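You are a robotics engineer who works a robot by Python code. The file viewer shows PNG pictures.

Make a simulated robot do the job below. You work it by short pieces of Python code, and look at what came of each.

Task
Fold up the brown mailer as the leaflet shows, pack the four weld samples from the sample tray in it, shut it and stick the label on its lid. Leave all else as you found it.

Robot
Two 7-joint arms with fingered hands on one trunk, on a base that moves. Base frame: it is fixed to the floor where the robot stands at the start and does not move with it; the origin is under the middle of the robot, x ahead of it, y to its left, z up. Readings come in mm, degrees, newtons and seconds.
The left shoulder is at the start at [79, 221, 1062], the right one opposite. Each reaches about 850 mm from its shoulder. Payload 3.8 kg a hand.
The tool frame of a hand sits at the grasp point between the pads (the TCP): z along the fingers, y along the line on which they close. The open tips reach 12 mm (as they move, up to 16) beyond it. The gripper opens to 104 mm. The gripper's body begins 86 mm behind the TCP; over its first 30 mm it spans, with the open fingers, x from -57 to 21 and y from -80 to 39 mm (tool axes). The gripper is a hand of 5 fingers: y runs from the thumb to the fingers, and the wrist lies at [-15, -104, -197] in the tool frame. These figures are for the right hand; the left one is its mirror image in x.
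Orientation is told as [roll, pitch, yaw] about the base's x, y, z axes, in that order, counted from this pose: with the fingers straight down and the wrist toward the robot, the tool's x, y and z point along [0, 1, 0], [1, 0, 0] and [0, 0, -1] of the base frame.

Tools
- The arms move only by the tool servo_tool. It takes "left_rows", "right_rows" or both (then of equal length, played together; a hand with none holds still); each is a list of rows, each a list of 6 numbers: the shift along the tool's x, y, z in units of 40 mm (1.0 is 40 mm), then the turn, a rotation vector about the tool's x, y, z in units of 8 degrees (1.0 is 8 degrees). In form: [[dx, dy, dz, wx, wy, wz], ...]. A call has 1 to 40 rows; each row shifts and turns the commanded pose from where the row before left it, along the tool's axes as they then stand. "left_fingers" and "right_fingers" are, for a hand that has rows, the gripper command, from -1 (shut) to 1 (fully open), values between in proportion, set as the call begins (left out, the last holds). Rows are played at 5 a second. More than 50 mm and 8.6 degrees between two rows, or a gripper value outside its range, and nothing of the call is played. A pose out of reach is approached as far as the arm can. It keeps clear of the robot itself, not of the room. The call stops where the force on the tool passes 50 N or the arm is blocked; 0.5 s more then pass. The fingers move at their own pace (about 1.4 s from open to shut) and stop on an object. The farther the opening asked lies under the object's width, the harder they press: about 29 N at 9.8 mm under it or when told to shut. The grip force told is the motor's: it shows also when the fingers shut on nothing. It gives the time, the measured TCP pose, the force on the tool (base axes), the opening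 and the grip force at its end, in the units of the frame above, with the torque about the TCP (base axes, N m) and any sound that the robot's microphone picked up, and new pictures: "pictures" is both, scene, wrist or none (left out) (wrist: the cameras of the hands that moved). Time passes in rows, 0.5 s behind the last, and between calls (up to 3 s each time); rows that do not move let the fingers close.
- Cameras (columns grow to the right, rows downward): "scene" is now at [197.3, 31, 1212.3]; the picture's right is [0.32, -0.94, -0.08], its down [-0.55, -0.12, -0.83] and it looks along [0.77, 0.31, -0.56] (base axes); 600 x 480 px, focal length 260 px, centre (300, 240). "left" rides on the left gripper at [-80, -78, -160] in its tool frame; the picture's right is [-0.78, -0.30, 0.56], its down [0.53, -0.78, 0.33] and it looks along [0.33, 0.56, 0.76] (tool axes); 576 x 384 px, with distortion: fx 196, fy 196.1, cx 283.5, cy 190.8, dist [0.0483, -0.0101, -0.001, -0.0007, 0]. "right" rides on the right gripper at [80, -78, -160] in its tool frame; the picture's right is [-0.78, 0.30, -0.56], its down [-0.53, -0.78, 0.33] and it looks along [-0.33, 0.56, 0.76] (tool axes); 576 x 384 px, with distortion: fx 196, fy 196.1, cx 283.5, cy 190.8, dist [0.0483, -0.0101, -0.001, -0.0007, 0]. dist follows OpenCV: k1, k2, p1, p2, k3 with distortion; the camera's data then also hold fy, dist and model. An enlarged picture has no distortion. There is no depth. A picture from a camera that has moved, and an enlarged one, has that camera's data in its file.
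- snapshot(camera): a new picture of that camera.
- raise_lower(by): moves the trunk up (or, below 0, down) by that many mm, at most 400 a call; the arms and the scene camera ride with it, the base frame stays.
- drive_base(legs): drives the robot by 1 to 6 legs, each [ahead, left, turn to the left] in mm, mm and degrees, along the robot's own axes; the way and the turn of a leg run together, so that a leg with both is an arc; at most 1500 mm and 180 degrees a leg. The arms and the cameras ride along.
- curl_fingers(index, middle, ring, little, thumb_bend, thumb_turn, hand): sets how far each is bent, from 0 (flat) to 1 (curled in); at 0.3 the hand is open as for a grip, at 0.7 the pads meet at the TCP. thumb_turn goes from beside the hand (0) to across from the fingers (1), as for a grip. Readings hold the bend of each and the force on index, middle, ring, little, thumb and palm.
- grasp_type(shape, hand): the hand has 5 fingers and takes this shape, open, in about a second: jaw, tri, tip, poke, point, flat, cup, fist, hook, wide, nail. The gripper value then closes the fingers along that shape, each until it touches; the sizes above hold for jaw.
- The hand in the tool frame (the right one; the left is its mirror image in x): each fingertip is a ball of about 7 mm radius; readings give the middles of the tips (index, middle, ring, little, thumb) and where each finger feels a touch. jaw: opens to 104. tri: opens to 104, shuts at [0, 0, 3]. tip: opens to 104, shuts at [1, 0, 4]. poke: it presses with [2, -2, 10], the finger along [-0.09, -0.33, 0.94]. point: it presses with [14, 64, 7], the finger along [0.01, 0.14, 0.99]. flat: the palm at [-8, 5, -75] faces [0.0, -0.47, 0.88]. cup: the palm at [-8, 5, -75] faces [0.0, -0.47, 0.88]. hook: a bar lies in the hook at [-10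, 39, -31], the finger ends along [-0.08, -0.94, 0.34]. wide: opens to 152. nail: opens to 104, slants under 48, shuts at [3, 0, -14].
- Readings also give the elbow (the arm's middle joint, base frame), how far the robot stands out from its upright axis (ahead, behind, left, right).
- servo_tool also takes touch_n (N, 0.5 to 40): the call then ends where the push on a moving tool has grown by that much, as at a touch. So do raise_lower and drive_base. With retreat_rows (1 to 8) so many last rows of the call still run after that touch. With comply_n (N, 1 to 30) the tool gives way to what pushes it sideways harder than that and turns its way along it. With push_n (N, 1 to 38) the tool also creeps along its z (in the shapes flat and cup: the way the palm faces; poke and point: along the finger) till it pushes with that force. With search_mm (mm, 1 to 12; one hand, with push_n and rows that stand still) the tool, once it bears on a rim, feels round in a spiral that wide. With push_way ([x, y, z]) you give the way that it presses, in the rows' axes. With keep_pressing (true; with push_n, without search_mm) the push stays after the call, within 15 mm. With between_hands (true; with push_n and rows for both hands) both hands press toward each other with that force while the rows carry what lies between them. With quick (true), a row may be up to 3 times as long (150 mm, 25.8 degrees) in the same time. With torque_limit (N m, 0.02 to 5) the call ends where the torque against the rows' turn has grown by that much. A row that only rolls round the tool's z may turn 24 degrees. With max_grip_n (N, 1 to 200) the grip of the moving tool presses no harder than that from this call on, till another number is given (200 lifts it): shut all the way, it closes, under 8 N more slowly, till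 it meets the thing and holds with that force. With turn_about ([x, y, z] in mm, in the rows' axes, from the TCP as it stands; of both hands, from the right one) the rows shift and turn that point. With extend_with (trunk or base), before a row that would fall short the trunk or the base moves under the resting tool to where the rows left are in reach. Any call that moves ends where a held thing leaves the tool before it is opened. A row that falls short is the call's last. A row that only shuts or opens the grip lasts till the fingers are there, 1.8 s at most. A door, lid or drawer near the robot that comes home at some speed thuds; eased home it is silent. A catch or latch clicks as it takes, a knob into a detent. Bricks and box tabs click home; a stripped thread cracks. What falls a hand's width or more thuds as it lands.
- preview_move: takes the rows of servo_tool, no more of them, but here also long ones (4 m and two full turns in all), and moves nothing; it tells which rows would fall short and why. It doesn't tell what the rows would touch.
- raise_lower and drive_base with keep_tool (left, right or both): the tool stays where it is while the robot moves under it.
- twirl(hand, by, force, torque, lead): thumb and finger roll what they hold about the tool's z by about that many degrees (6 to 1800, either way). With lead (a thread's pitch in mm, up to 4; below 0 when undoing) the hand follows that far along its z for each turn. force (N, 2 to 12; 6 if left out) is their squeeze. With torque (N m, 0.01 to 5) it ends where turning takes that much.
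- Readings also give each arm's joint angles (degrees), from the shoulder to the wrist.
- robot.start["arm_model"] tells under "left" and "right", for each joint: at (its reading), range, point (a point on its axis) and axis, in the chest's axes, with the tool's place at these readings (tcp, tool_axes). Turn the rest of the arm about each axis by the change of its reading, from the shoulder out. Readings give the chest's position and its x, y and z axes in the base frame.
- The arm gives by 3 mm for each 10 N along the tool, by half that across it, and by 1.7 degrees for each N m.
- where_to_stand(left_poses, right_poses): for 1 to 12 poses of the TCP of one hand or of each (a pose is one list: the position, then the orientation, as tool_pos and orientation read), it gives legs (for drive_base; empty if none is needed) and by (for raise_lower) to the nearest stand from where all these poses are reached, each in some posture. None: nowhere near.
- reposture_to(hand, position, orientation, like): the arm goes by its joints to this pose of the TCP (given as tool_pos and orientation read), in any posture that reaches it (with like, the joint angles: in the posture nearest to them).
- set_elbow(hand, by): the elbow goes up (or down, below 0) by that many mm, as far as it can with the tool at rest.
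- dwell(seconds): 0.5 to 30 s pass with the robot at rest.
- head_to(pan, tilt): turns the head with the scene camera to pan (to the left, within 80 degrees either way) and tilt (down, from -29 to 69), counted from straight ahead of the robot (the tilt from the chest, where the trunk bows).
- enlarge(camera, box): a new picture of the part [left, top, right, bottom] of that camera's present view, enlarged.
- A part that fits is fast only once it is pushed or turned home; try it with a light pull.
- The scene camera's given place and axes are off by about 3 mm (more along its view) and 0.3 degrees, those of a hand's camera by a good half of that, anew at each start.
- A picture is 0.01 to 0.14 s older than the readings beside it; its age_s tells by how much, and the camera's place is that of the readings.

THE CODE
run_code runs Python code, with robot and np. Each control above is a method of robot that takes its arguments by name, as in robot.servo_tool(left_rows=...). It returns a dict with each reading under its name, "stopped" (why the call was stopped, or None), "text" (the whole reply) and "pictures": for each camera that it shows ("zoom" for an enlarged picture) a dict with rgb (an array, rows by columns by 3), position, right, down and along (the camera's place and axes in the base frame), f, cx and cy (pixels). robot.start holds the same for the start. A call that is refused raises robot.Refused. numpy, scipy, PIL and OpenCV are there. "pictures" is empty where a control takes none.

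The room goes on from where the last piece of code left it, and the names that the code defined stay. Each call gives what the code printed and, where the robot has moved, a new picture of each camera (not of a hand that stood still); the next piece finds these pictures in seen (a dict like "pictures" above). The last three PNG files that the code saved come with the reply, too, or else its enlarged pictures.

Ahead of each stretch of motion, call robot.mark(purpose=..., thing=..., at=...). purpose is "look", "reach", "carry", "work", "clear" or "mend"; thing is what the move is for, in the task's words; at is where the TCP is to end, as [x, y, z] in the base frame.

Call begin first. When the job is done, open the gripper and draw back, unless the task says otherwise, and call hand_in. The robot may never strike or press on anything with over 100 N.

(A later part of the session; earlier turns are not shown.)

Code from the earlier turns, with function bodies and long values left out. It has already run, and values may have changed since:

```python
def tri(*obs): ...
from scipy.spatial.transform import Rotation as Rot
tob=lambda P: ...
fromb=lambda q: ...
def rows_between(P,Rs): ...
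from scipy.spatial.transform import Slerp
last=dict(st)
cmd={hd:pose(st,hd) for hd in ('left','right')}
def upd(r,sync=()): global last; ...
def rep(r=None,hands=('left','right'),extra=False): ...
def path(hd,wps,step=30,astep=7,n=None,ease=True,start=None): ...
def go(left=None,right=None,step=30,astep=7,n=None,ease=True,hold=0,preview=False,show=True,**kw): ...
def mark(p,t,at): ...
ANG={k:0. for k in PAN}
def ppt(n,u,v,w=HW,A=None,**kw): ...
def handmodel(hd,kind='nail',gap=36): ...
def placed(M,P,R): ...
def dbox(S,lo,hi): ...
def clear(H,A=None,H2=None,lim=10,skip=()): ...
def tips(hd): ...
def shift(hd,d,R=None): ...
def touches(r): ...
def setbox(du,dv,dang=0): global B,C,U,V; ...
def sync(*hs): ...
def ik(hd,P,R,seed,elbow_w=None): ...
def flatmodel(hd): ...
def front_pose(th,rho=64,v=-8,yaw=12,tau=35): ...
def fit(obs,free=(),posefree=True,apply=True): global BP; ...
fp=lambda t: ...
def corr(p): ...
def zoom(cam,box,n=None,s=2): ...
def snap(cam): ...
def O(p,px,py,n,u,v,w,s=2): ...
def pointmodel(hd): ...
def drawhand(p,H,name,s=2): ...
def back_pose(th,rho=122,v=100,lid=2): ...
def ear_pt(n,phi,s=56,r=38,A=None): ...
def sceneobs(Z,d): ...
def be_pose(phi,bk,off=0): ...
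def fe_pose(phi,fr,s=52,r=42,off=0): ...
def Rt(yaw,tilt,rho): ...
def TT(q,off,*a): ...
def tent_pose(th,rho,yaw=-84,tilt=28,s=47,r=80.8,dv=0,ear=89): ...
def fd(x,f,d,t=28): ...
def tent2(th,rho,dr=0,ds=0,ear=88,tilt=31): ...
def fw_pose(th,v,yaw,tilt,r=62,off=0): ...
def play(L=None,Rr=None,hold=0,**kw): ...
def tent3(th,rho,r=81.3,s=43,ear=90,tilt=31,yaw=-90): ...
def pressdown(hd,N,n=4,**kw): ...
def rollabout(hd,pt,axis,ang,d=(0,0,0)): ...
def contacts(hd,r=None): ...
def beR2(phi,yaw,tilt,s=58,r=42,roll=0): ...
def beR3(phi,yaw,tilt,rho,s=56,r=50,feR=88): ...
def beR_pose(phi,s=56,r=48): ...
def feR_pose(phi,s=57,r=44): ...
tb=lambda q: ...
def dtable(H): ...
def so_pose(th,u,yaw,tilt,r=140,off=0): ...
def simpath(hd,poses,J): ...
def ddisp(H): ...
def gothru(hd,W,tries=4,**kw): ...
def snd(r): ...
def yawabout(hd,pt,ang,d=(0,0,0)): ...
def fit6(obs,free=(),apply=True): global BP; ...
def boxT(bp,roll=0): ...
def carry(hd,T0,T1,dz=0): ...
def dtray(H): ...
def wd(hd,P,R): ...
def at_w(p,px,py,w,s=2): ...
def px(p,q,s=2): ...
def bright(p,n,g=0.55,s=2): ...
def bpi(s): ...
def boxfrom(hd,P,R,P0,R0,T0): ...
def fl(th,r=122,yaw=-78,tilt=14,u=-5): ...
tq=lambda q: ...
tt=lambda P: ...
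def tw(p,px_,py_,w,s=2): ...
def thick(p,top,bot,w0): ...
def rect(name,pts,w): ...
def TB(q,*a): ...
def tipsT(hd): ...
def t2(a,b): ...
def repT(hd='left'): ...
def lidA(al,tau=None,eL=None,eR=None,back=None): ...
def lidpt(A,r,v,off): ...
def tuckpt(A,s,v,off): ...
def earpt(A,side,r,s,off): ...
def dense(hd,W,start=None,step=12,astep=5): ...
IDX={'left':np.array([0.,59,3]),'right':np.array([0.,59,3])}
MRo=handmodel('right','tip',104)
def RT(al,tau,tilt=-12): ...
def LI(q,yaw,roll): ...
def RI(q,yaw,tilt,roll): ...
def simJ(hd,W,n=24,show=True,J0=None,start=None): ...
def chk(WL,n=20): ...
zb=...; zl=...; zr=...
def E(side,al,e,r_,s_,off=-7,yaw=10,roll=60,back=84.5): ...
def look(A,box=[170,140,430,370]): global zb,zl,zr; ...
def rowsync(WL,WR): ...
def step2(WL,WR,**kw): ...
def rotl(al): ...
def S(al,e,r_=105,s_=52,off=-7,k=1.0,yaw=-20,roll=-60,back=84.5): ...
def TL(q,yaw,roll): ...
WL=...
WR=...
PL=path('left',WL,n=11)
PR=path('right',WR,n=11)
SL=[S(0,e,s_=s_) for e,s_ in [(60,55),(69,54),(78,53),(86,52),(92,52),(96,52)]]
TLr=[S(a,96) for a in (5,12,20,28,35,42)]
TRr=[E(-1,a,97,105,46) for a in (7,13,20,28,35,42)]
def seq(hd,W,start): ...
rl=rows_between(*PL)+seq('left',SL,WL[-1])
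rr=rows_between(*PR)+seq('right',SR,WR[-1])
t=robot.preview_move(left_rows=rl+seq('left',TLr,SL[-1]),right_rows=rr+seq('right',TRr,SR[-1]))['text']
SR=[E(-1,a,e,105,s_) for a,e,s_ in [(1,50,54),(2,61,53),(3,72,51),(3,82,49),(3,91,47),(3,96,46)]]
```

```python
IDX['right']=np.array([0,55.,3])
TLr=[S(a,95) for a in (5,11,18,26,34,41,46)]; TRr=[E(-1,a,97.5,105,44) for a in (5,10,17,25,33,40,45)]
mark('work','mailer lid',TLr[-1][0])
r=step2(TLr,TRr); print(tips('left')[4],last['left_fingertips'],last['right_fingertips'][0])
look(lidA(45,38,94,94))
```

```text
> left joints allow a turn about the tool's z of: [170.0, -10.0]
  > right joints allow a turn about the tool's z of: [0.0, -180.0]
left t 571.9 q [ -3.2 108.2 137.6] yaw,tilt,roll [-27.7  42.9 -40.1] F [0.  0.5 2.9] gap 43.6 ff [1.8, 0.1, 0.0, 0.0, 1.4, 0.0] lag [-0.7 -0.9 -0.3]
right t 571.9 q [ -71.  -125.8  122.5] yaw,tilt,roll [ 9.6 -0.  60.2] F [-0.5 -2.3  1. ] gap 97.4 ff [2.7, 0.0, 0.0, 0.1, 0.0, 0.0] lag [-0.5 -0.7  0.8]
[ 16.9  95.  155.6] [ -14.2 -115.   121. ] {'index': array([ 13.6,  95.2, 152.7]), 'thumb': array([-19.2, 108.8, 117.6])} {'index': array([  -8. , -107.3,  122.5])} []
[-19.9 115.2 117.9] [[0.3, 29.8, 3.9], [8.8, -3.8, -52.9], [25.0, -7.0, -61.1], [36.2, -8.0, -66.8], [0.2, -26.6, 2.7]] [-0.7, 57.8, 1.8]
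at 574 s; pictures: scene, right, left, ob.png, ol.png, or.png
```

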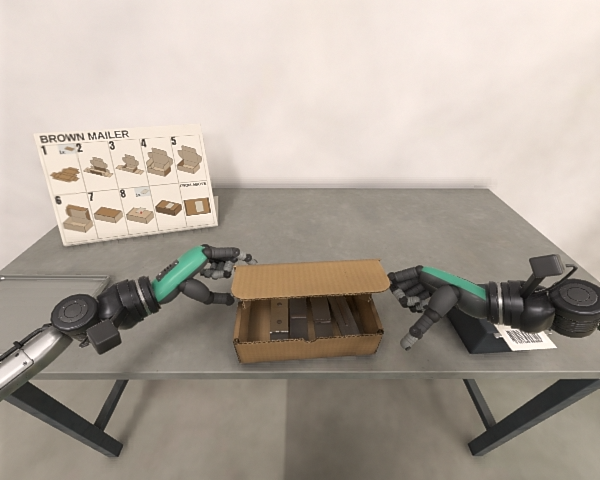

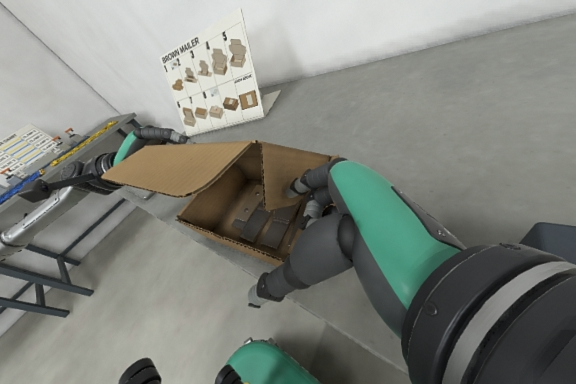

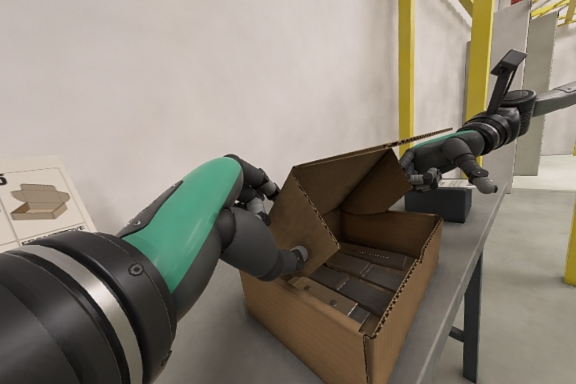

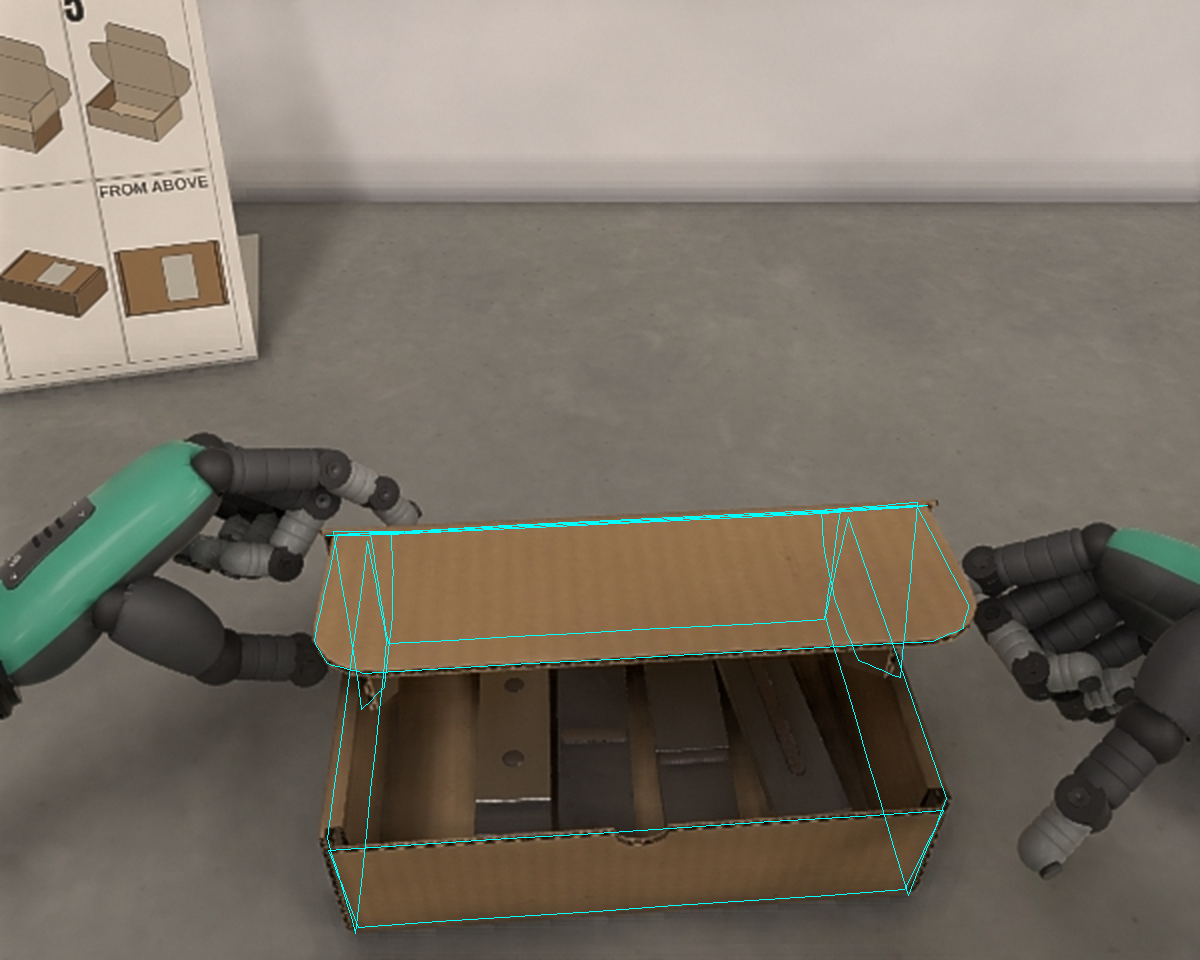

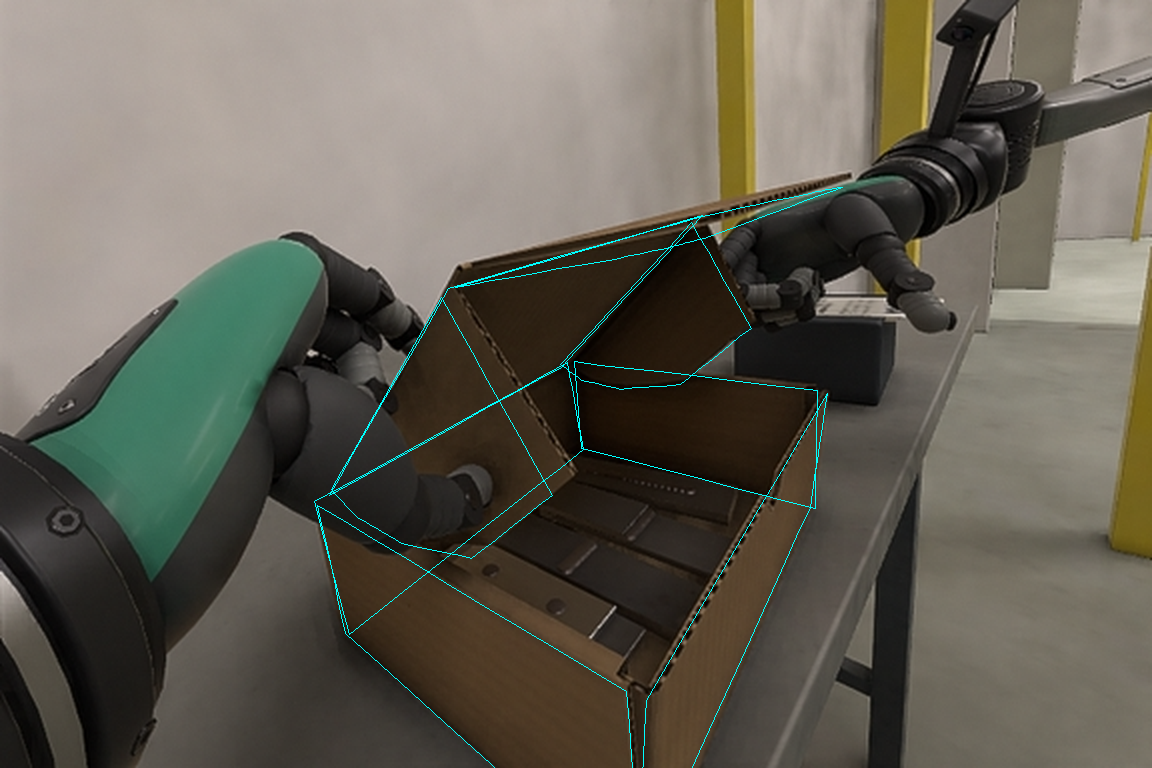

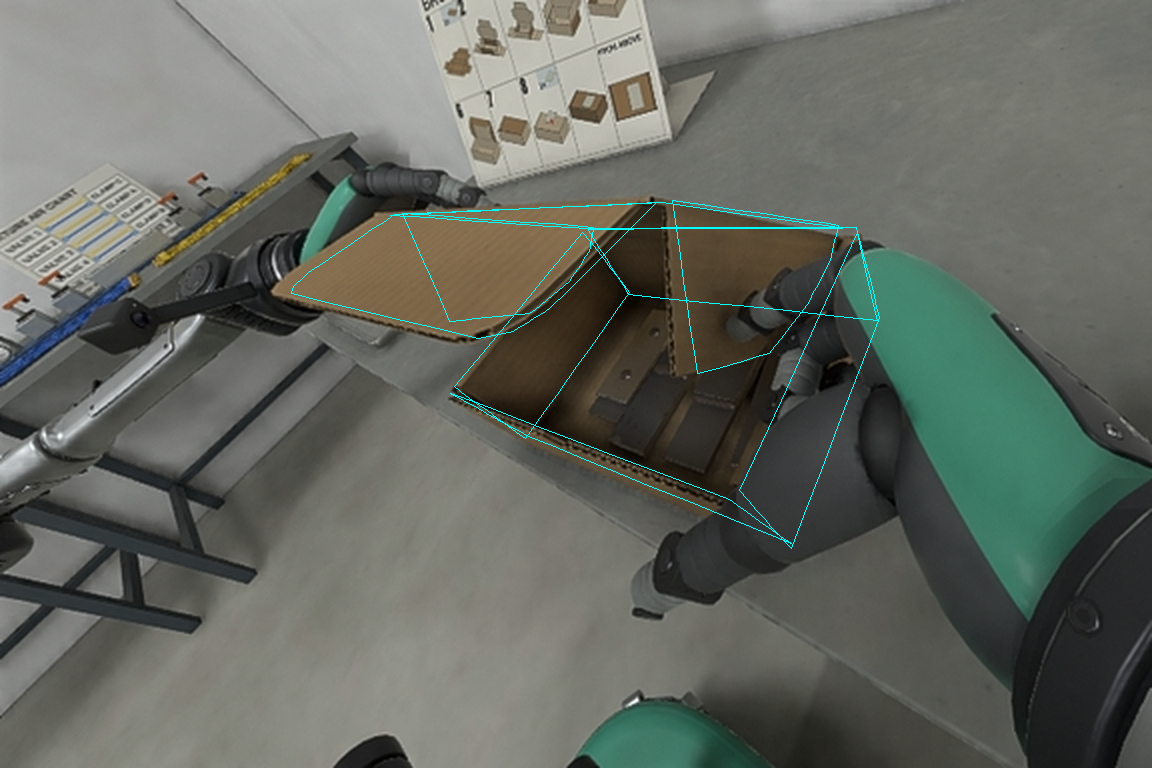

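```python
obs=[(zb,360,672,2,'tuck',388.3,91.4,1.5),(zb,922,645,2,'tuck',388.3,-91.4,1.5),(zr,470,340,2,'tuck',388.3,-91.4,1.5),(zr,273,294,2,'tuck',388.3,91.4,1.5),(zl,850,175,2,'tuck',388.3,-91.4,1.5),
(zb,323,531,2,'lid',316.3,113.2,1.5),(zb,937,502,2,'lid',316.3,-113.2,1.5),(zl,460,267,2,'lid',316.3,113.2,1.5),(zr,652,198,2,'lid',316.3,-113.2,1.5),(zr,378,213,2,'lid',316.3,113.2,1.5),
(zl,574,474,2,'leL',287,182.7,1.5),(zr,673,375,2,'leR',287,-182.7,1.5),(zb,370,707,2,'leL',287,182.7,1.5),(zb,890,677,2,'leR',287,-182.7,1.5),
(zb,350,931,2,'base',-80.4,124.6,0),(zb,912,894,2,'base',-80.4,-124.6,0),
(zb,324,850,2,'front',-158.4,122.1,1.5),(zb,946,811,2,'front',-158.4,-122.1,1.5),(zl,645,697,2,'front',-158.4,122.1,1.5),(zl,823,392,2,'front',-158.4,-122.1,1.5),(zr,450,396,2,'front',-158.4,122.1,1.5)]
ANG.update(leL=97,leR=97,lid=44,back=89)
fit(obs,free=('back','lid','tuck','leL','leR','front'),apply=True); print({k:round(float(v),1) for k,v in ANG.items()})
print('H',lidpt(ANG,0,0,0),'K',lidpt(ANG,158,0,0),'tip',tuckpt(ANG,72,0,0),'front top',ppt('front',-158.4,0,1.5), 'alpha',ANG['lid']+ANG['back']-90)
print(last['left_joint angles'],last['right_joint angles'])
```

```text
pose [-95.8 -17.2   3.9] {'back': np.float64(90.3), 'lid': np.float64(42.7), 'tuck': np.float64(41.6), 'leL': np.float64(99.6), 'leR': np.float64(100.4), 'front': np.float64(85.5)} res [1.  5.  2.4 1.4 1.5 0.4 2.1 2.8 1.1 1.2 0.8 0.7 1.8 1.1 1.3 1.2 1.5 1.2 0.9 1.6 2.2]
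{'base': 0.0, 'front': 85.5, 'back': 90.3, 'lid': 42.7, 'tuck': 41.6, 'feL': 90.0, 'beL': 90.0, 'leL': 99.6, 'soL': 90.0, 'srL': 90.0, 'siL': 90.0, 'feR': 90.0, 'beR': 90.0, 'leR': 100.4, 'soR': 88.7, 'srR': 90.0, 'siR': 90.0}
H [80.   0.  79.4] K [-27.7   0.  195. ] tip [-99.3   0.  201.8] front top [-86.5   0.   79.2] alpha 42.984091637558265
[7.0, 54.6, -14.6, 122.1, 120.9, -22.2, -40.3] [15.4, 84.9, -26.7, 123.6, 139.0, -26.0, -2.3]
at 574 s; pictures: none, as the robot has not moved
```

```python
ANG.update(leL=90,leR=90,back=90)
def A_(al,tau,back=90): return lidA(al,tau,90,90,back)
THR=np.array([1,-58.6,1.7]); IL=np.array([0,30.,4])
def RTu(al,tau,s_,off=-6.5,beta=20,v=-82,yaw=12,roll=50,back=90):
    R=rotl(beta)@Rt(yaw,0,roll); return (fromb(tuckpt(A_(al,tau,back),s_,v,off))-R@THR,R)
R_now=cmd['left'][1]; R_end=Rt(-36,0,-48)
SLp=Slerp([0,1],Rot.from_matrix([R_now,R_end]))
def LP(al,r_,v,f=1.0,off=-7,back=90):
    R=SLp([f]).as_matrix()[0]; return (fromb(lidpt(A_(al,90,back),r_,v,off))-R@IL,R)
print(tob(cmd['left'][0]+R_now@IL),lidpt(A_(43,41),99,94,-7))
WL=[LP(45,103,95,0.12),LP(47,110,95,0.4),LP(49,117,94,0.7),LP(50,122,93,1.0)]
WR=[RI((-14,-142,128),10,0,60),RI((-2,-160,175),11,5,57),RTu(50,41,52,-30,12,v=-125),RTu(50,41,53,-20,14,v=-90),RTu(50,41,53,-11,15)]
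M47=handmodel('left','tip',47)
n=11; PL=path('left',WL,n=n); PR=path('right',WR,n=n)
for i in range(1,n+1):
    A=A_(43+7*i/n,41); print(i,wd('left',PL[0][i],PL[1][i]),wd('right',PR[0][i],PR[1][i]),clear(placed(M47,PL[0][i],PL[1][i]),A,lim=8),clear(placed(MRo,PR[0][i],PR[1][i]),A,lim=8))
sq=[(50,52,53,17),(50,64,53,19),(51,76,52,21),(52,87,51,23),(54,96,50,25),(57,103,49,27),(61,104,47,29),(65,104,45,30),(69,103,42,30)]
KL=[LP(a,122,93) for a,t,s_,b in sq]; KR=[RTu(a,t,s_,-6,b) for a,t,s_,b in sq]
for (a,t,s_,b),pl,pr in zip(sq,KL,KR):
    A=A_(a,t); print(a,t,wd('left',*pl),wd('right',*pr),clear(placed(M47,*pl),A,lim=8),clear(placed(MRo,*pr),A,lim=8))
print(clear(placed(M47,*LP(90,122,93)),A_(90,90),lim=8))
rl=rows_between(*PL)+seq('left',KL+[LP(80,122,93),LP(90,122,93)],WL[-1]); rr=rows_between(*PR)+seq('right',KR+[KR[-1]]*2,WR[-1])
print(robot.preview_move(left_rows=rl,right_rows=rr)['text'][:300])
o=simJ('left',WL+KL+[LP(90,122,93)],16); o=simJ('right',WR+KR,16)
```

```text
[ 16.4  93.6 155.3] [ 18.   94.  156.6]
1 353 351 [(-5, 'thumb', 'leL'), (-2, 'index', 'lid'), (6, 'index', 'leL')] [(1, 'index', 'leR')]
2 350 360 [(-2, 'index', 'lid'), (-2, 'thumb', 'leL'), (7, 'index', 'leL')] []
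3 348 354 [(-2, 'index', 'lid'), (0, 'thumb', 'leL'), (8, 'index', 'leL')] []
4 348 349 [(-3, 'index', 'lid'), (1, 'thumb', 'leL')] []
5 350 344 [(-3, 'index', 'lid'), (3, 'thumb', 'leL')] []
6 353 338 [(-3, 'index', 'lid'), (4, 'thumb', 'leL')] []
7 358 333 [(-3, 'index', 'lid'), (5, 'thumb', 'leL')] []
8 364 330 [(-2, 'index', 'lid'), (8, 'thumb', 'leL')] []
9 372 322 [(-2, 'index', 'lid')] []
10 380 314 [(-1, 'index', 'lid')] [(7, 'thumb', 'tuck')]
11 385 312 [(0, 'index', 'lid')] [(1, 'thumb', 'tuck')]
50 52 385 310 [(0, 'index', 'lid')] [(-4, 'thumb', 'tuck')]
50 64 385 311 [(0, 'index', 'lid')] [(-4, 'thumb', 'tuck')]
51 76 383 315 [(0, 'index', 'lid')] [(-4, 'thumb', 'tuck'), (5, 'others', 'leR'), (5, 'others', 'lid'), (8, 'others', 'tuck')]
52 87 382 319 [(0, 'index', 'lid')] [(-4, 'thumb', 'tuck'), (4, 'others', 'leR'), (4, 'others', 'lid'), (7, 'others', 'tuck')]
54 96 380 324 [(0, 'index', 'lid')] [(-4, 'thumb', 'tuck'), (5, 'others', 'leR'), (5, 'others', 'lid'), (7, 'thumb', 'lid')]
57 103 377 328 [(0, 'index', 'lid')] [(-3, 'thumb', 'tuck'), (1, 'thumb', 'lid'), (5, 'others', 'leR'), (5, 'others', 'lid'), (6, 'thumb', 'leR')]
61 104 373 327 [(0, 'index', 'lid')] [(-3, 'thumb', 'tuck'), (-1, 'thumb', 'lid'), (4, 'thumb', 'leR'), (6, 'others', 'leR'), (6, 'others', 'lid')]
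65 104 370 329 [(0, 'index', 'lid')] [(-4, 'thumb', 'lid'), (-4, 'thumb', 'tuck'), (2, 'thumb', 'leR'), (6, 'others', 'leR'), (6, 'others', 'lid')]
69 103 368 330 [(0, 'index', 'lid')] [(-5, 'thumb', 'lid'), (-5, 'thumb', 'tuck'), (0, 'thumb', 'leR'), (7, 'others', 'leR'), (7, 'others', 'lid')]
[(0, 'index', 'lid'), (3, 'thumb', 'front'), (4, 'thumb', 'soL'), (5, 'thumb', 'feL'), (6, 'thumb', 'srL')]
every row is in reach
left fingertips at the last pose, as now bent (base frame): [[529.0, 393.0, 885.0], [510.0, 448.0, 914.0], [513.0, 465.0, 907.0], [517.0, 476.0, 903.0], [471.0, 416.0, 885.0]]
right fingertips at the last pose, as now bent (base frame): [[621.0, 261.0, 945.0], [586.0, 195.0, 94
   0 [  7.  55. -15. 122. 121. -22. -40.] 0.0 [-363.  495.  155.] 355
   4 [ 22.  68. -26. 123. 116. -25. -15.] 0.0 [-332.  525.  218.] 348
   8 [ 37.  67. -33. 120. 110. -42.   8.] 0.0 [-302.  520.  230.] 362
   12 [ 44.  65. -38. 117. 109. -53.  16.] 0.0 [-286.  512.  228.] 374
   16 [ 35.  66. -40. 118. 108. -46.   9.] 0.0 [-305.  517.  221.] 370
   0 [ 16.  85. -27. 124. 138. -26.  -2.] 0.0 [-426. -469.  294.] 347
   4 [ 18.  96. -26. 123. 158. -27. -14.] 0.0 [-434. -470.  354.] 350
   8 [ 28.  81. -19. 127. 113. -33.  22.] 0.0 [-413. -467.  290.] 331
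   12 [ 31.  73. -28. 131.  88. -27.  32.] 0.0 [-395. -456.  247.] 311
   16 [ 19.  68. -30. 127.  93. -12.   4.] 0.0 [-410. -446.  216.] 330
at 576 s; pictures: scene, right
```

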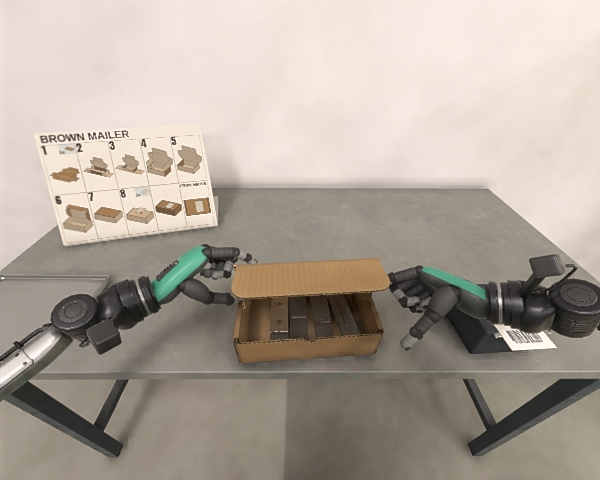

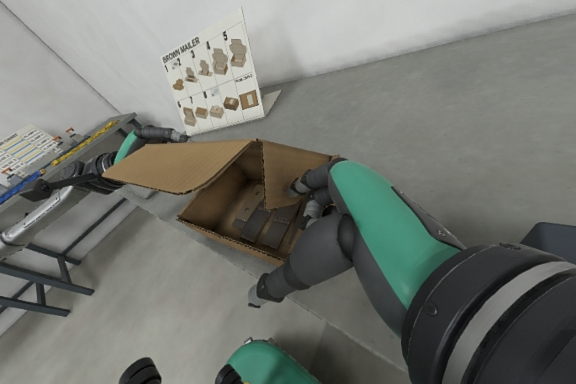

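```python
kw=dict(v=-88,yaw=7,roll=52)
sq=[(50,52,53,20),(50,64,53,23),(51,76,52,27),(52,87,51,31),(54,96,50,35),(57,103,49,39),(61,104,47,42),(65,104,45,45),(69,103,42,46)]
KL=[LP(a,122,93) for a,t,s_,b in sq]; KR=[RTu(a,t,s_,-6.5,b,**kw) for a,t,s_,b in sq]
for (a,t,s_,b),pr in zip(sq,KR): print(a,t,wd('right',*pr),clear(placed(MRo,*pr),A_(a,t),lim=6))
WR=[RI((-14,-142,128),10,0,60),RI((-2,-160,178),9,5,57),RTu(50,41,52,-32,13,v=-128,yaw=8,roll=54),RTu(50,41,53,-22,16,v=-95,yaw=7,roll=52),RTu(50,41,53,-13,17,**kw)]
PR=path('right',WR,n=n); print([clear(placed(MRo,PR[0][i],PR[1][i]),A_(43+7*i/n,41),lim=8) for i in range(2,n+1)])
rr=rows_between(*PR)+seq('right',KR,WR[-1]); rl=rows_between(*PL)+seq('left',KL,WL[-1])
t=robot.preview_move(left_rows=rl,right_rows=rr)['text']; print(t[:200])
if t.startswith('every'):
    mark('reach','mailer tuck flap',WR[-1][0])
    r=go(left=WL,right=WR,n=11,show=False); rep(); print(tips('left')[[0,4]],tips('right')[[0,4]],contacts('left'),contacts('right'))
    look(A_(50,41),[200,220,420,380])
```

```text
50 52 299 [(-4, 'thumb', 'tuck')]
50 64 299 [(-3, 'thumb', 'tuck')]
51 76 302 [(-3, 'thumb', 'tuck')]
52 87 306 [(-3, 'thumb', 'tuck')]
54 96 311 [(-3, 'thumb', 'tuck')]
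57 103 317 [(-3, 'thumb', 'tuck')]
61 104 319 [(-3, 'thumb', 'tuck')]
65 104 322 [(-3, 'thumb', 'tuck')]
69 103 325 [(-3, 'thumb', 'tuck')]
[[], [], [], [], [], [], [], [], [], [(3, 'thumb', 'tuck')]]
every row is in reach
left fingertips at the last pose, as now bent (base frame): [[539.0, 395.0, 928.0], [520.0, 451.0, 957.0], [523.0, 467.0, 951.0], [527.0, 479.0, 946.0], [481.0, 418.0, 928.0]]
ri
  > left joints allow a turn about the tool's z of: [160.0, -180.0]
  > right joints allow a turn about the tool's z of: [130.0, 0.0]
left t 580.6 q [-30.9 114.6 166.7] yaw,tilt,roll [-35.7   0.5 -47.6] F [ 4.9 -0.2  1.3] gap 50.7 ff [4.5, 0.0, 0.0, 0.1, 0.0, 0.0] lag [-0.2 -1.5 -0.8]
right t 580.6 q [-39.8 -82.6 209.6] yaw,tilt,roll [ 7.4 16.7 49.8] F [-3.7 -2.5  0.2] gap 97.9 ff [0.1, 0.1, 0.1, 0.0, 5.1, 0.1] lag [ 1.9 -0.2  0.7]
[[ -5.9  92.9 164.1]
 [-57.9 131.1 164.4]] [[  15.4  -74.6  224.6]
 [-100.8  -89.7  190.7]] {'index': array([ -7.7,  90.8, 157.9])} {'thumb': array([-104.4,  -93.1,  184.5])}
at 582 s; pictures: scene, right, left, ob.png, ol.png, or.png
```

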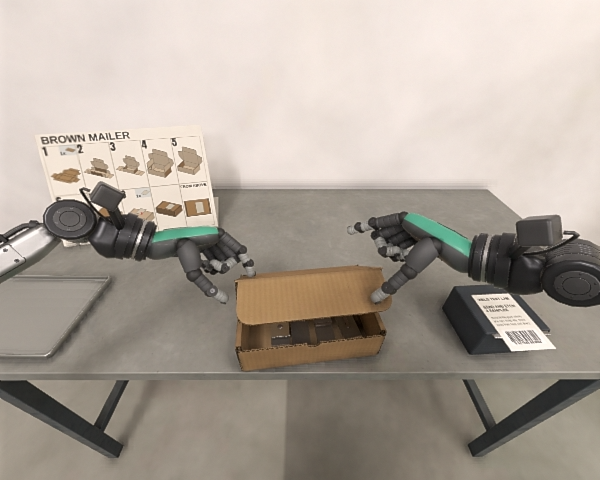

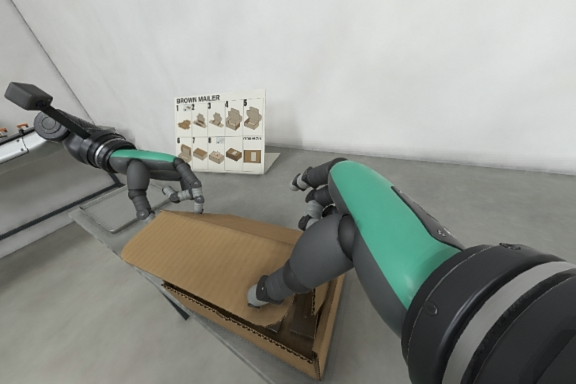

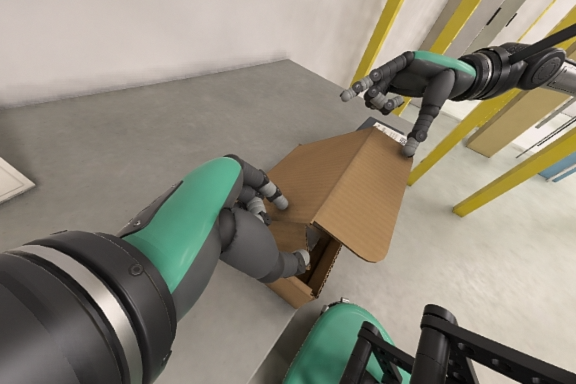

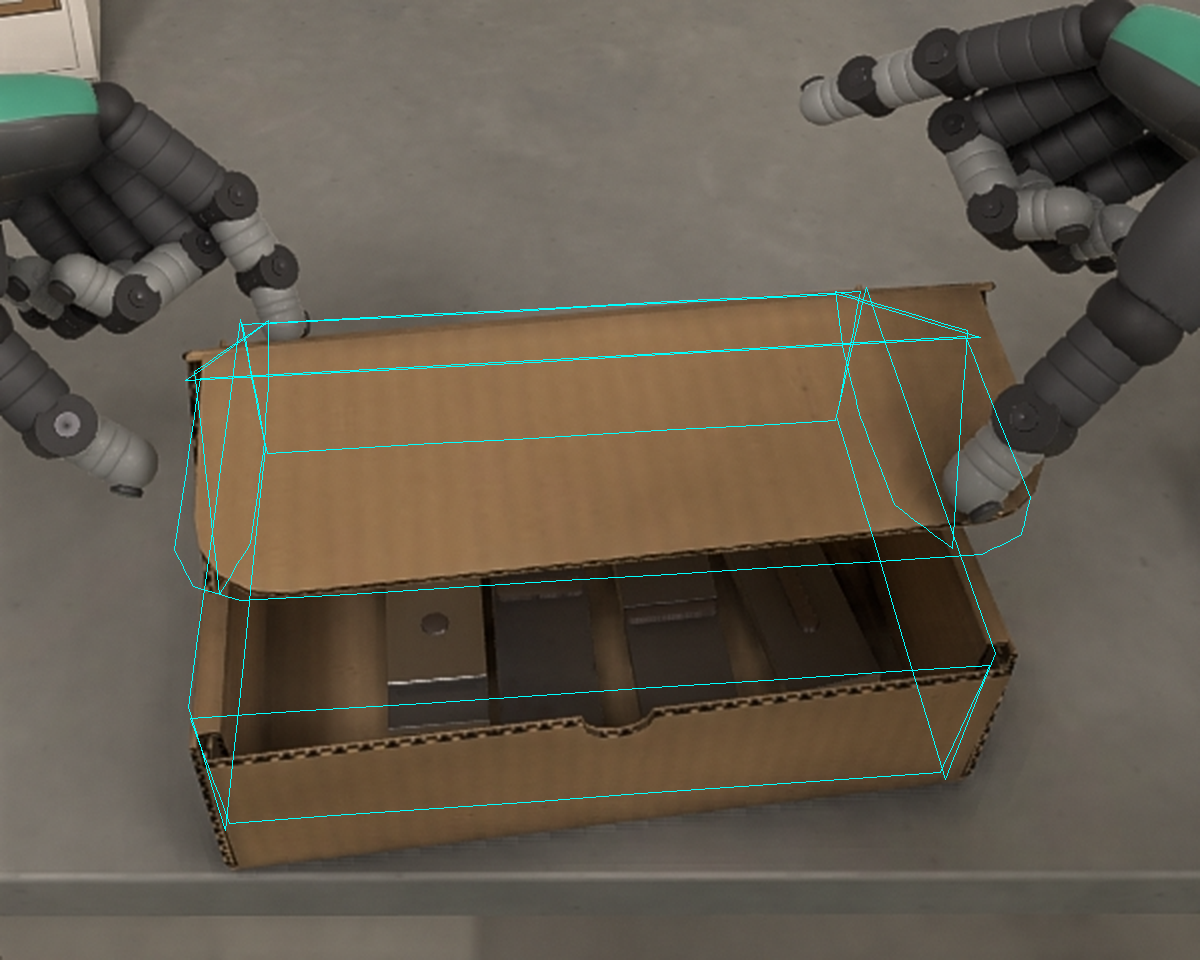

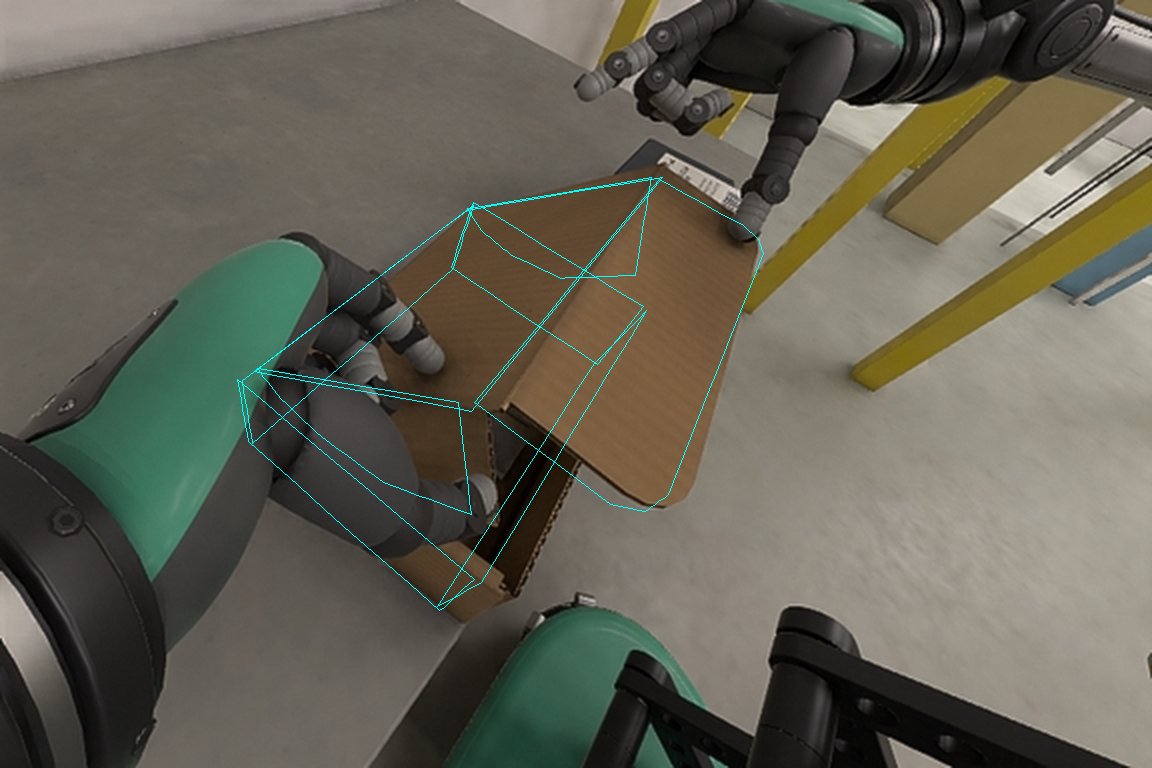

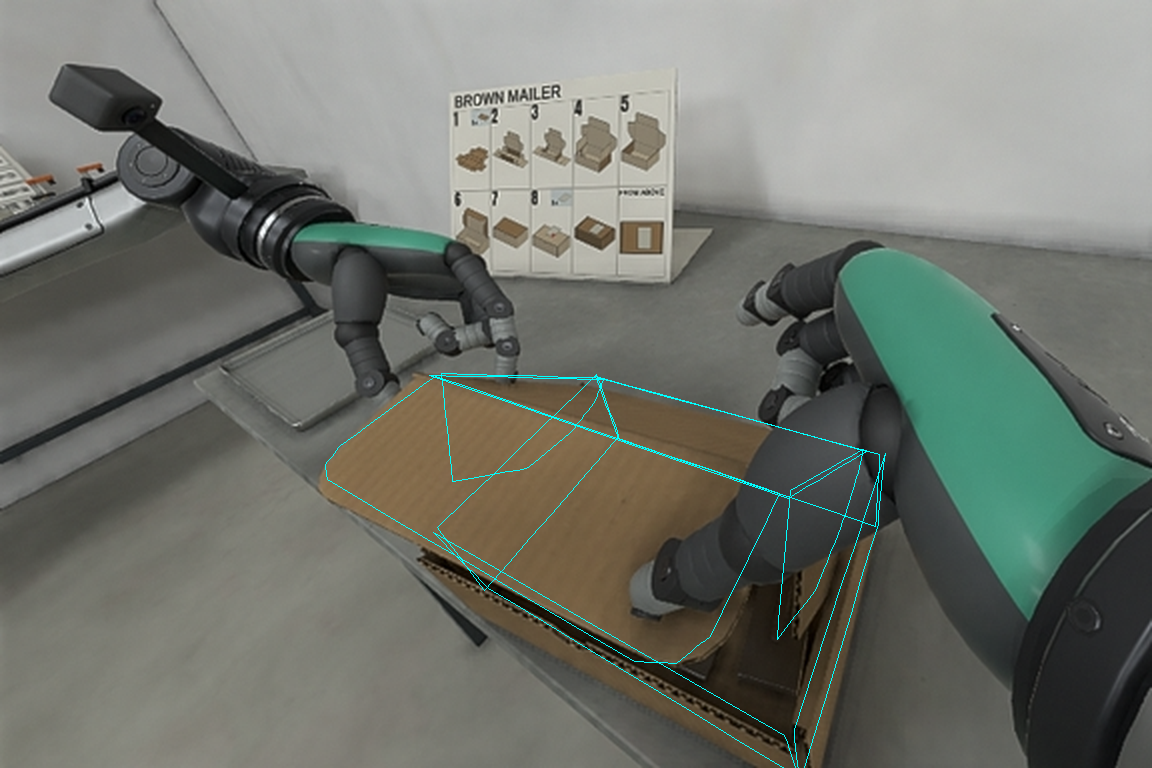

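```python
zt=zoom('right',[215,250,315,340],'zt.png',2)
zt2=zoom('left',[380,120,440,175],'zt2.png',2)
obs=[(zb,268,592,2,'tuck',388.3,91.4,1.5),(zb,975,522,2,'tuck',388.3,-91.4,1.5),(zl,688,497,2,'tuck',388.3,91.4,1.5),
(zb,185,355,2,'lid',316.3,113.2,1.5),(zb,992,286,2,'lid',316.3,-113.2,1.5),(zl,507,408,2,'lid',316.3,113.2,1.5),(zr,415,375,2,'lid',316.3,113.2,1.5),(zl,668,164,2,'lid',316.3,-113.2,1.5),
(zb,232,868,2,'base',-80.4,124.6,0),(zb,967,778,2,'base',-80.4,-124.6,0),(zl,463,623,2,'base',-80.4,124.6,0),
(zb,203,768,2,'front',-158.4,122.1,1.5),(zb,1008,668,2,'front',-158.4,-122.1,1.5),(zl,512,596,2,'front',-158.4,122.1,1.5),(zr,420,556,2,'front',-158.4,122.1,1.5)]
fit(obs,free=('back','lid','tuck','front'),apply=False)
print('table edge',tw(zb,230,876,0).round(1),tw(zb,1000,872,0).round(1),'corner',tw(zb,232,868,0).round(1),tw(zb,967,778,0).round(1))
```

```text
pose [-103.8  -18.2    7. ] {'back': np.float64(91.0), 'lid': np.float64(44.5), 'tuck': np.float64(52.4), 'front': np.float64(86.2)} res [4.6 6.2 3.1 4.  3.2 4.1 4.1 5.4 1.4 2.2 1.7 0.9 0.7 0.5 1.7]
table edge [-199.8   96.2    0. ] [-199.3 -157.3    0. ] corner [-197.2   96.     0. ] [-167.5 -153.9    0. ]
at 585 s; pictures: zt.png, zt2.png
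```

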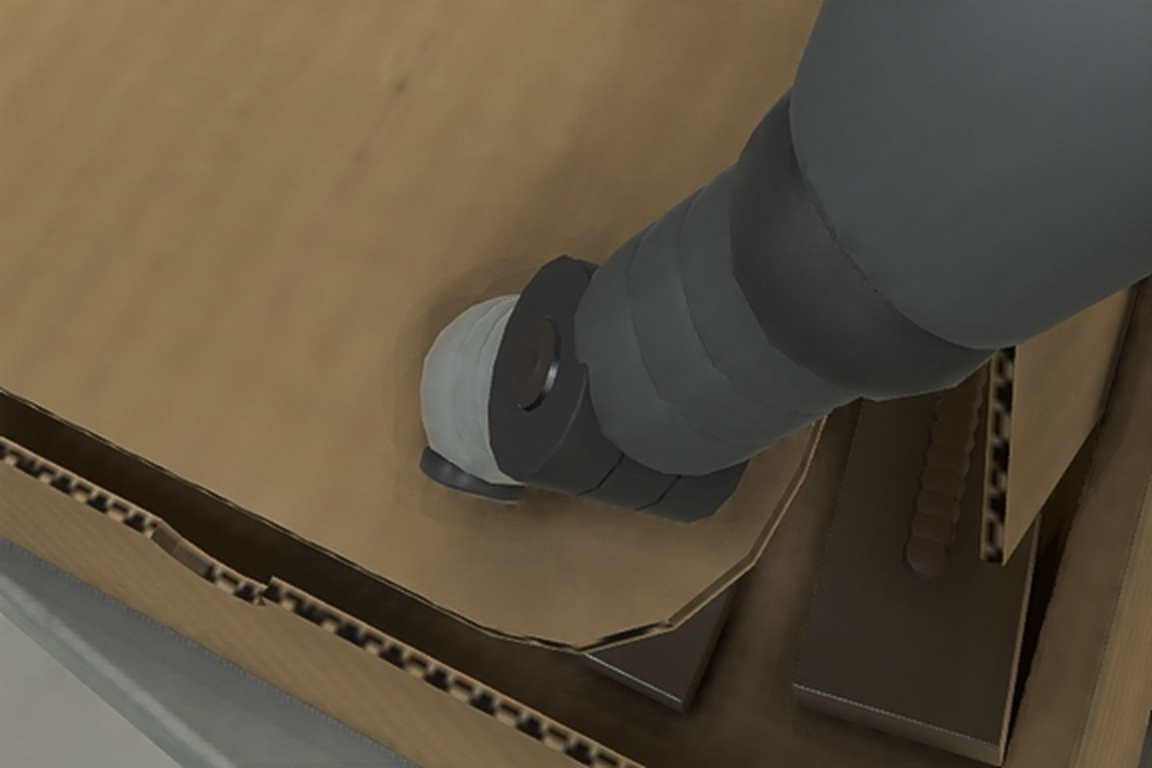

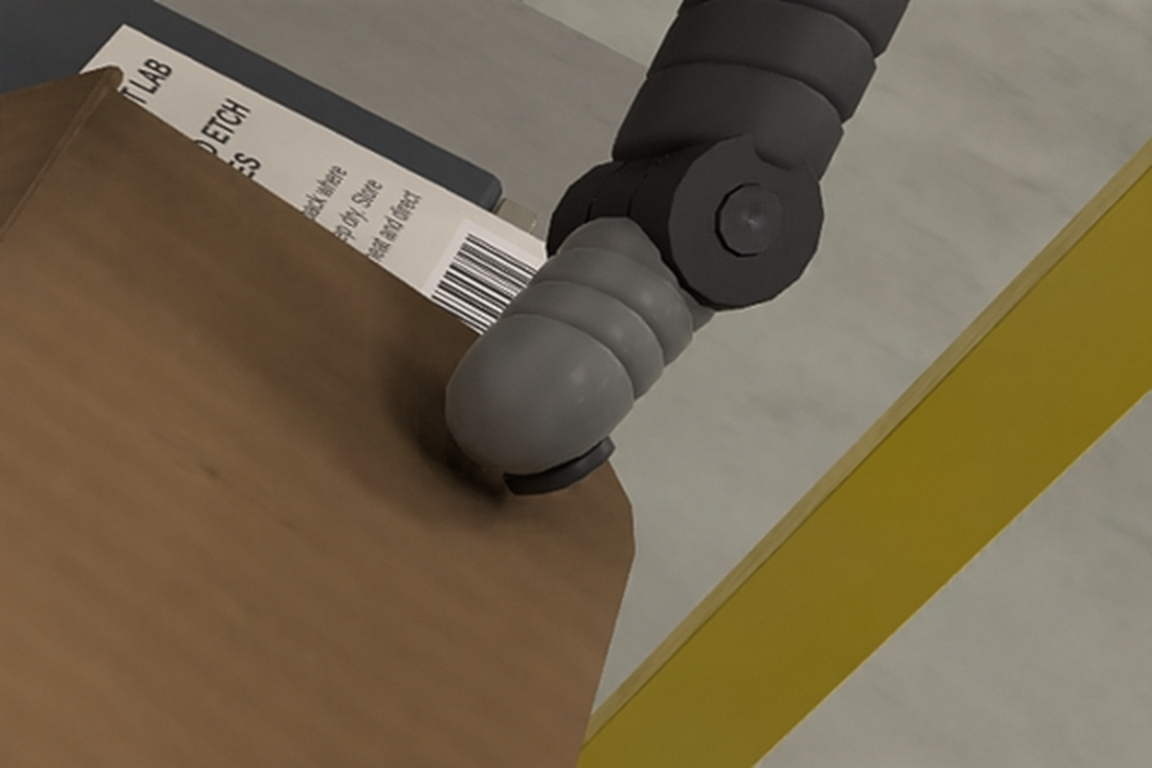

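```python
r=robot.snapshot(camera='scene')
for nm,l in {'K left':[(zb,185,355),(zl,507,408),(zr,415,375)],'K right':[(zb,992,286),(zl,668,164)],'base FL':[(zb,232,868),(zl,463,623)],'front top L':[(zb,203,768),(zl,512,596),(zr,420,556)]}.items():
    X,e=tri(*[(p,x/2-.25,y/2-.25) for p,x,y in l]); print(nm,tt(X).round(1),e)
zb2=zoom('scene',[225,320,400,380],'zb2.png',2); bright(zb2,'zb2.png',0.7)
zl2=zoom('left',[250,180,380,330],'zl2.png',2); bright(zl2,'zl2.png',0.7)
zr2=zoom('right',[270,230,370,384],'zr2.png',2); bright(zr2,'zr2.png',0.7)
```

```text
K left [-152.    88.8  190.4] [5.0, 2.8, 3.3]
K right [-125.5 -134.2  191.1] [4.1, 4.1]
base FL [-199.5   95.6    3.9] [0.7, 0.7]
front top L [-203.4   92.5   77.5] [0.1, 0.6, 0.7]
at 590 s; pictures: zb2.png, zl2.png, zr2.png
```

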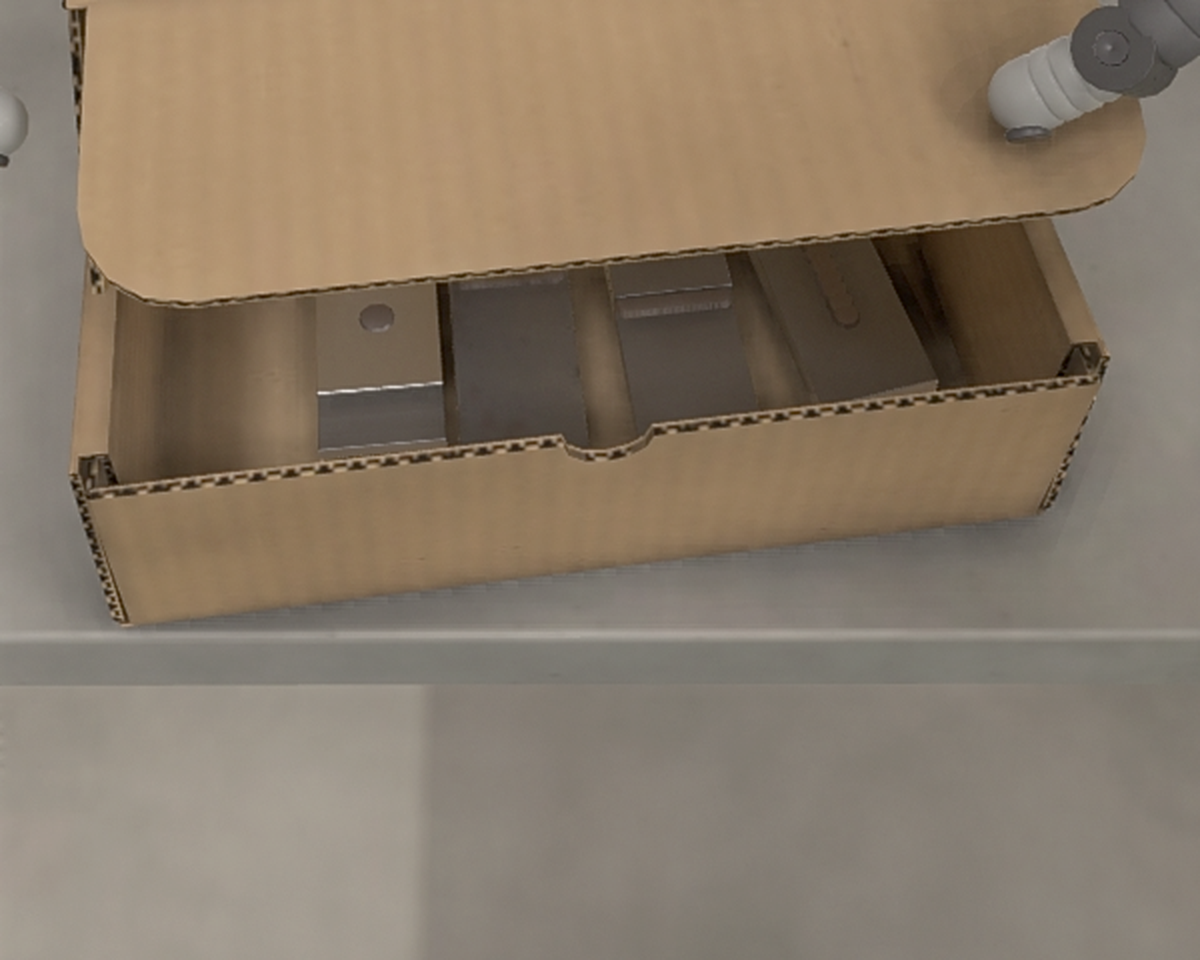

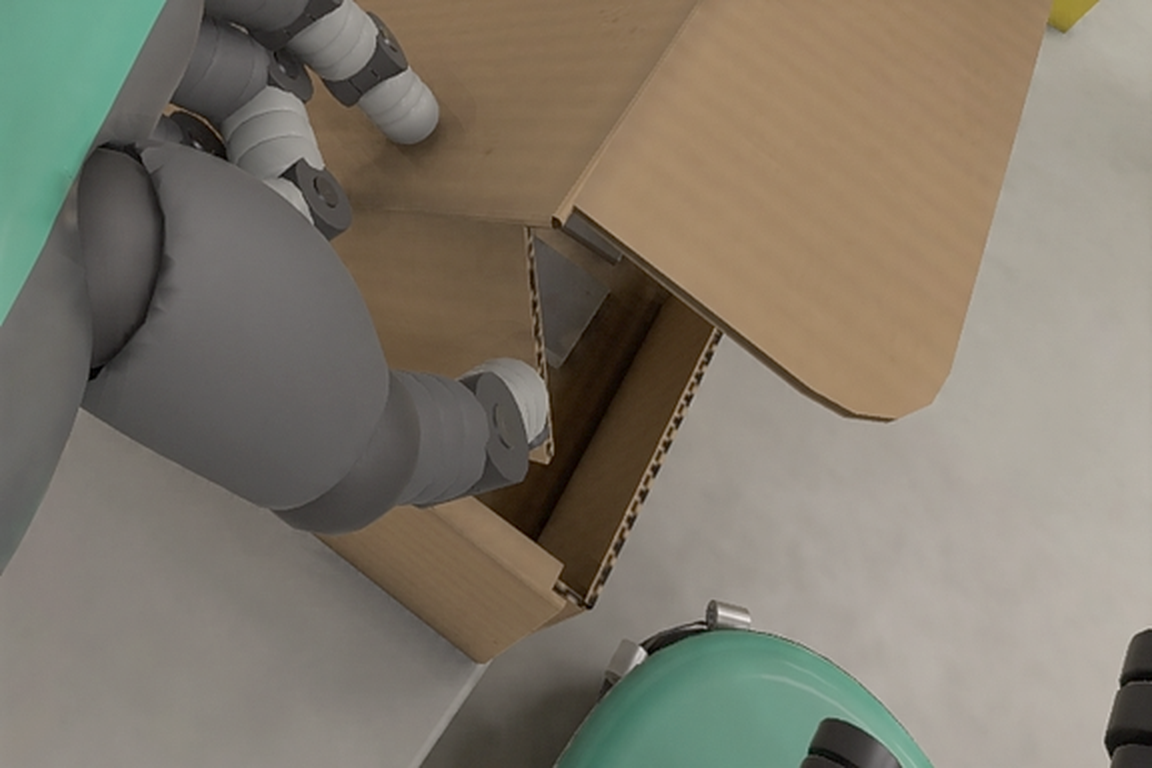

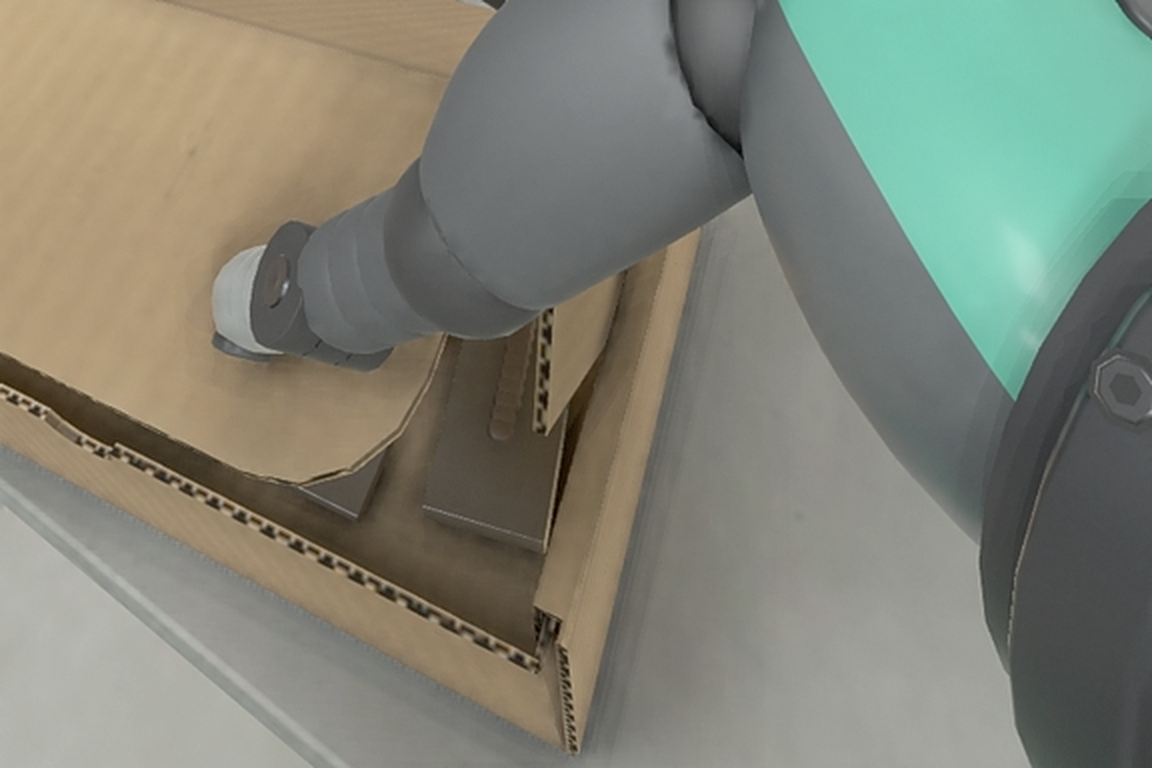

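```python
upd(robot.dwell(seconds=0.5)); rep(); print(tips('left')[[0,4]],tips('right')[[0,4]],contacts('left'),contacts('right'))
BP=[-103.8,-18.2,7.0]; setbox(*BP); ANG.update(back=90,front=86)
look(A_(46,52),[200,220,420,380])
```

```text
left t 592.5 q [-32.8 115.  163.9] yaw,tilt,roll [-36.2   0.4 -47.7] F [ 1.  -0.3  0.3] gap 48.3 ff [0.5, 0.1, 0.1, 0.0, 0.0, 0.0] lag [ 1.8 -1.9  2. ]
right t 592.5 q [-39.5 -82.2 209. ] yaw,tilt,roll [ 7.4 16.8 49.8] F [0.4 0.2 0.3] gap 92.2 ff [0.0, 0.0, 0.1, 0.0, 0.2, 0.0] lag [ 1.5 -0.6  1.3]
[[ -9.7  94.4 161.3]
 [-59.7 131.8 161.7]] [[ 15.7 -74.1 224.1]
 [-95.9 -86.8 191.1]] {'index': array([-13.2,  94. , 155.9])} {}
at 594 s; pictures: scene, ob.png, ol.png, or.png
```

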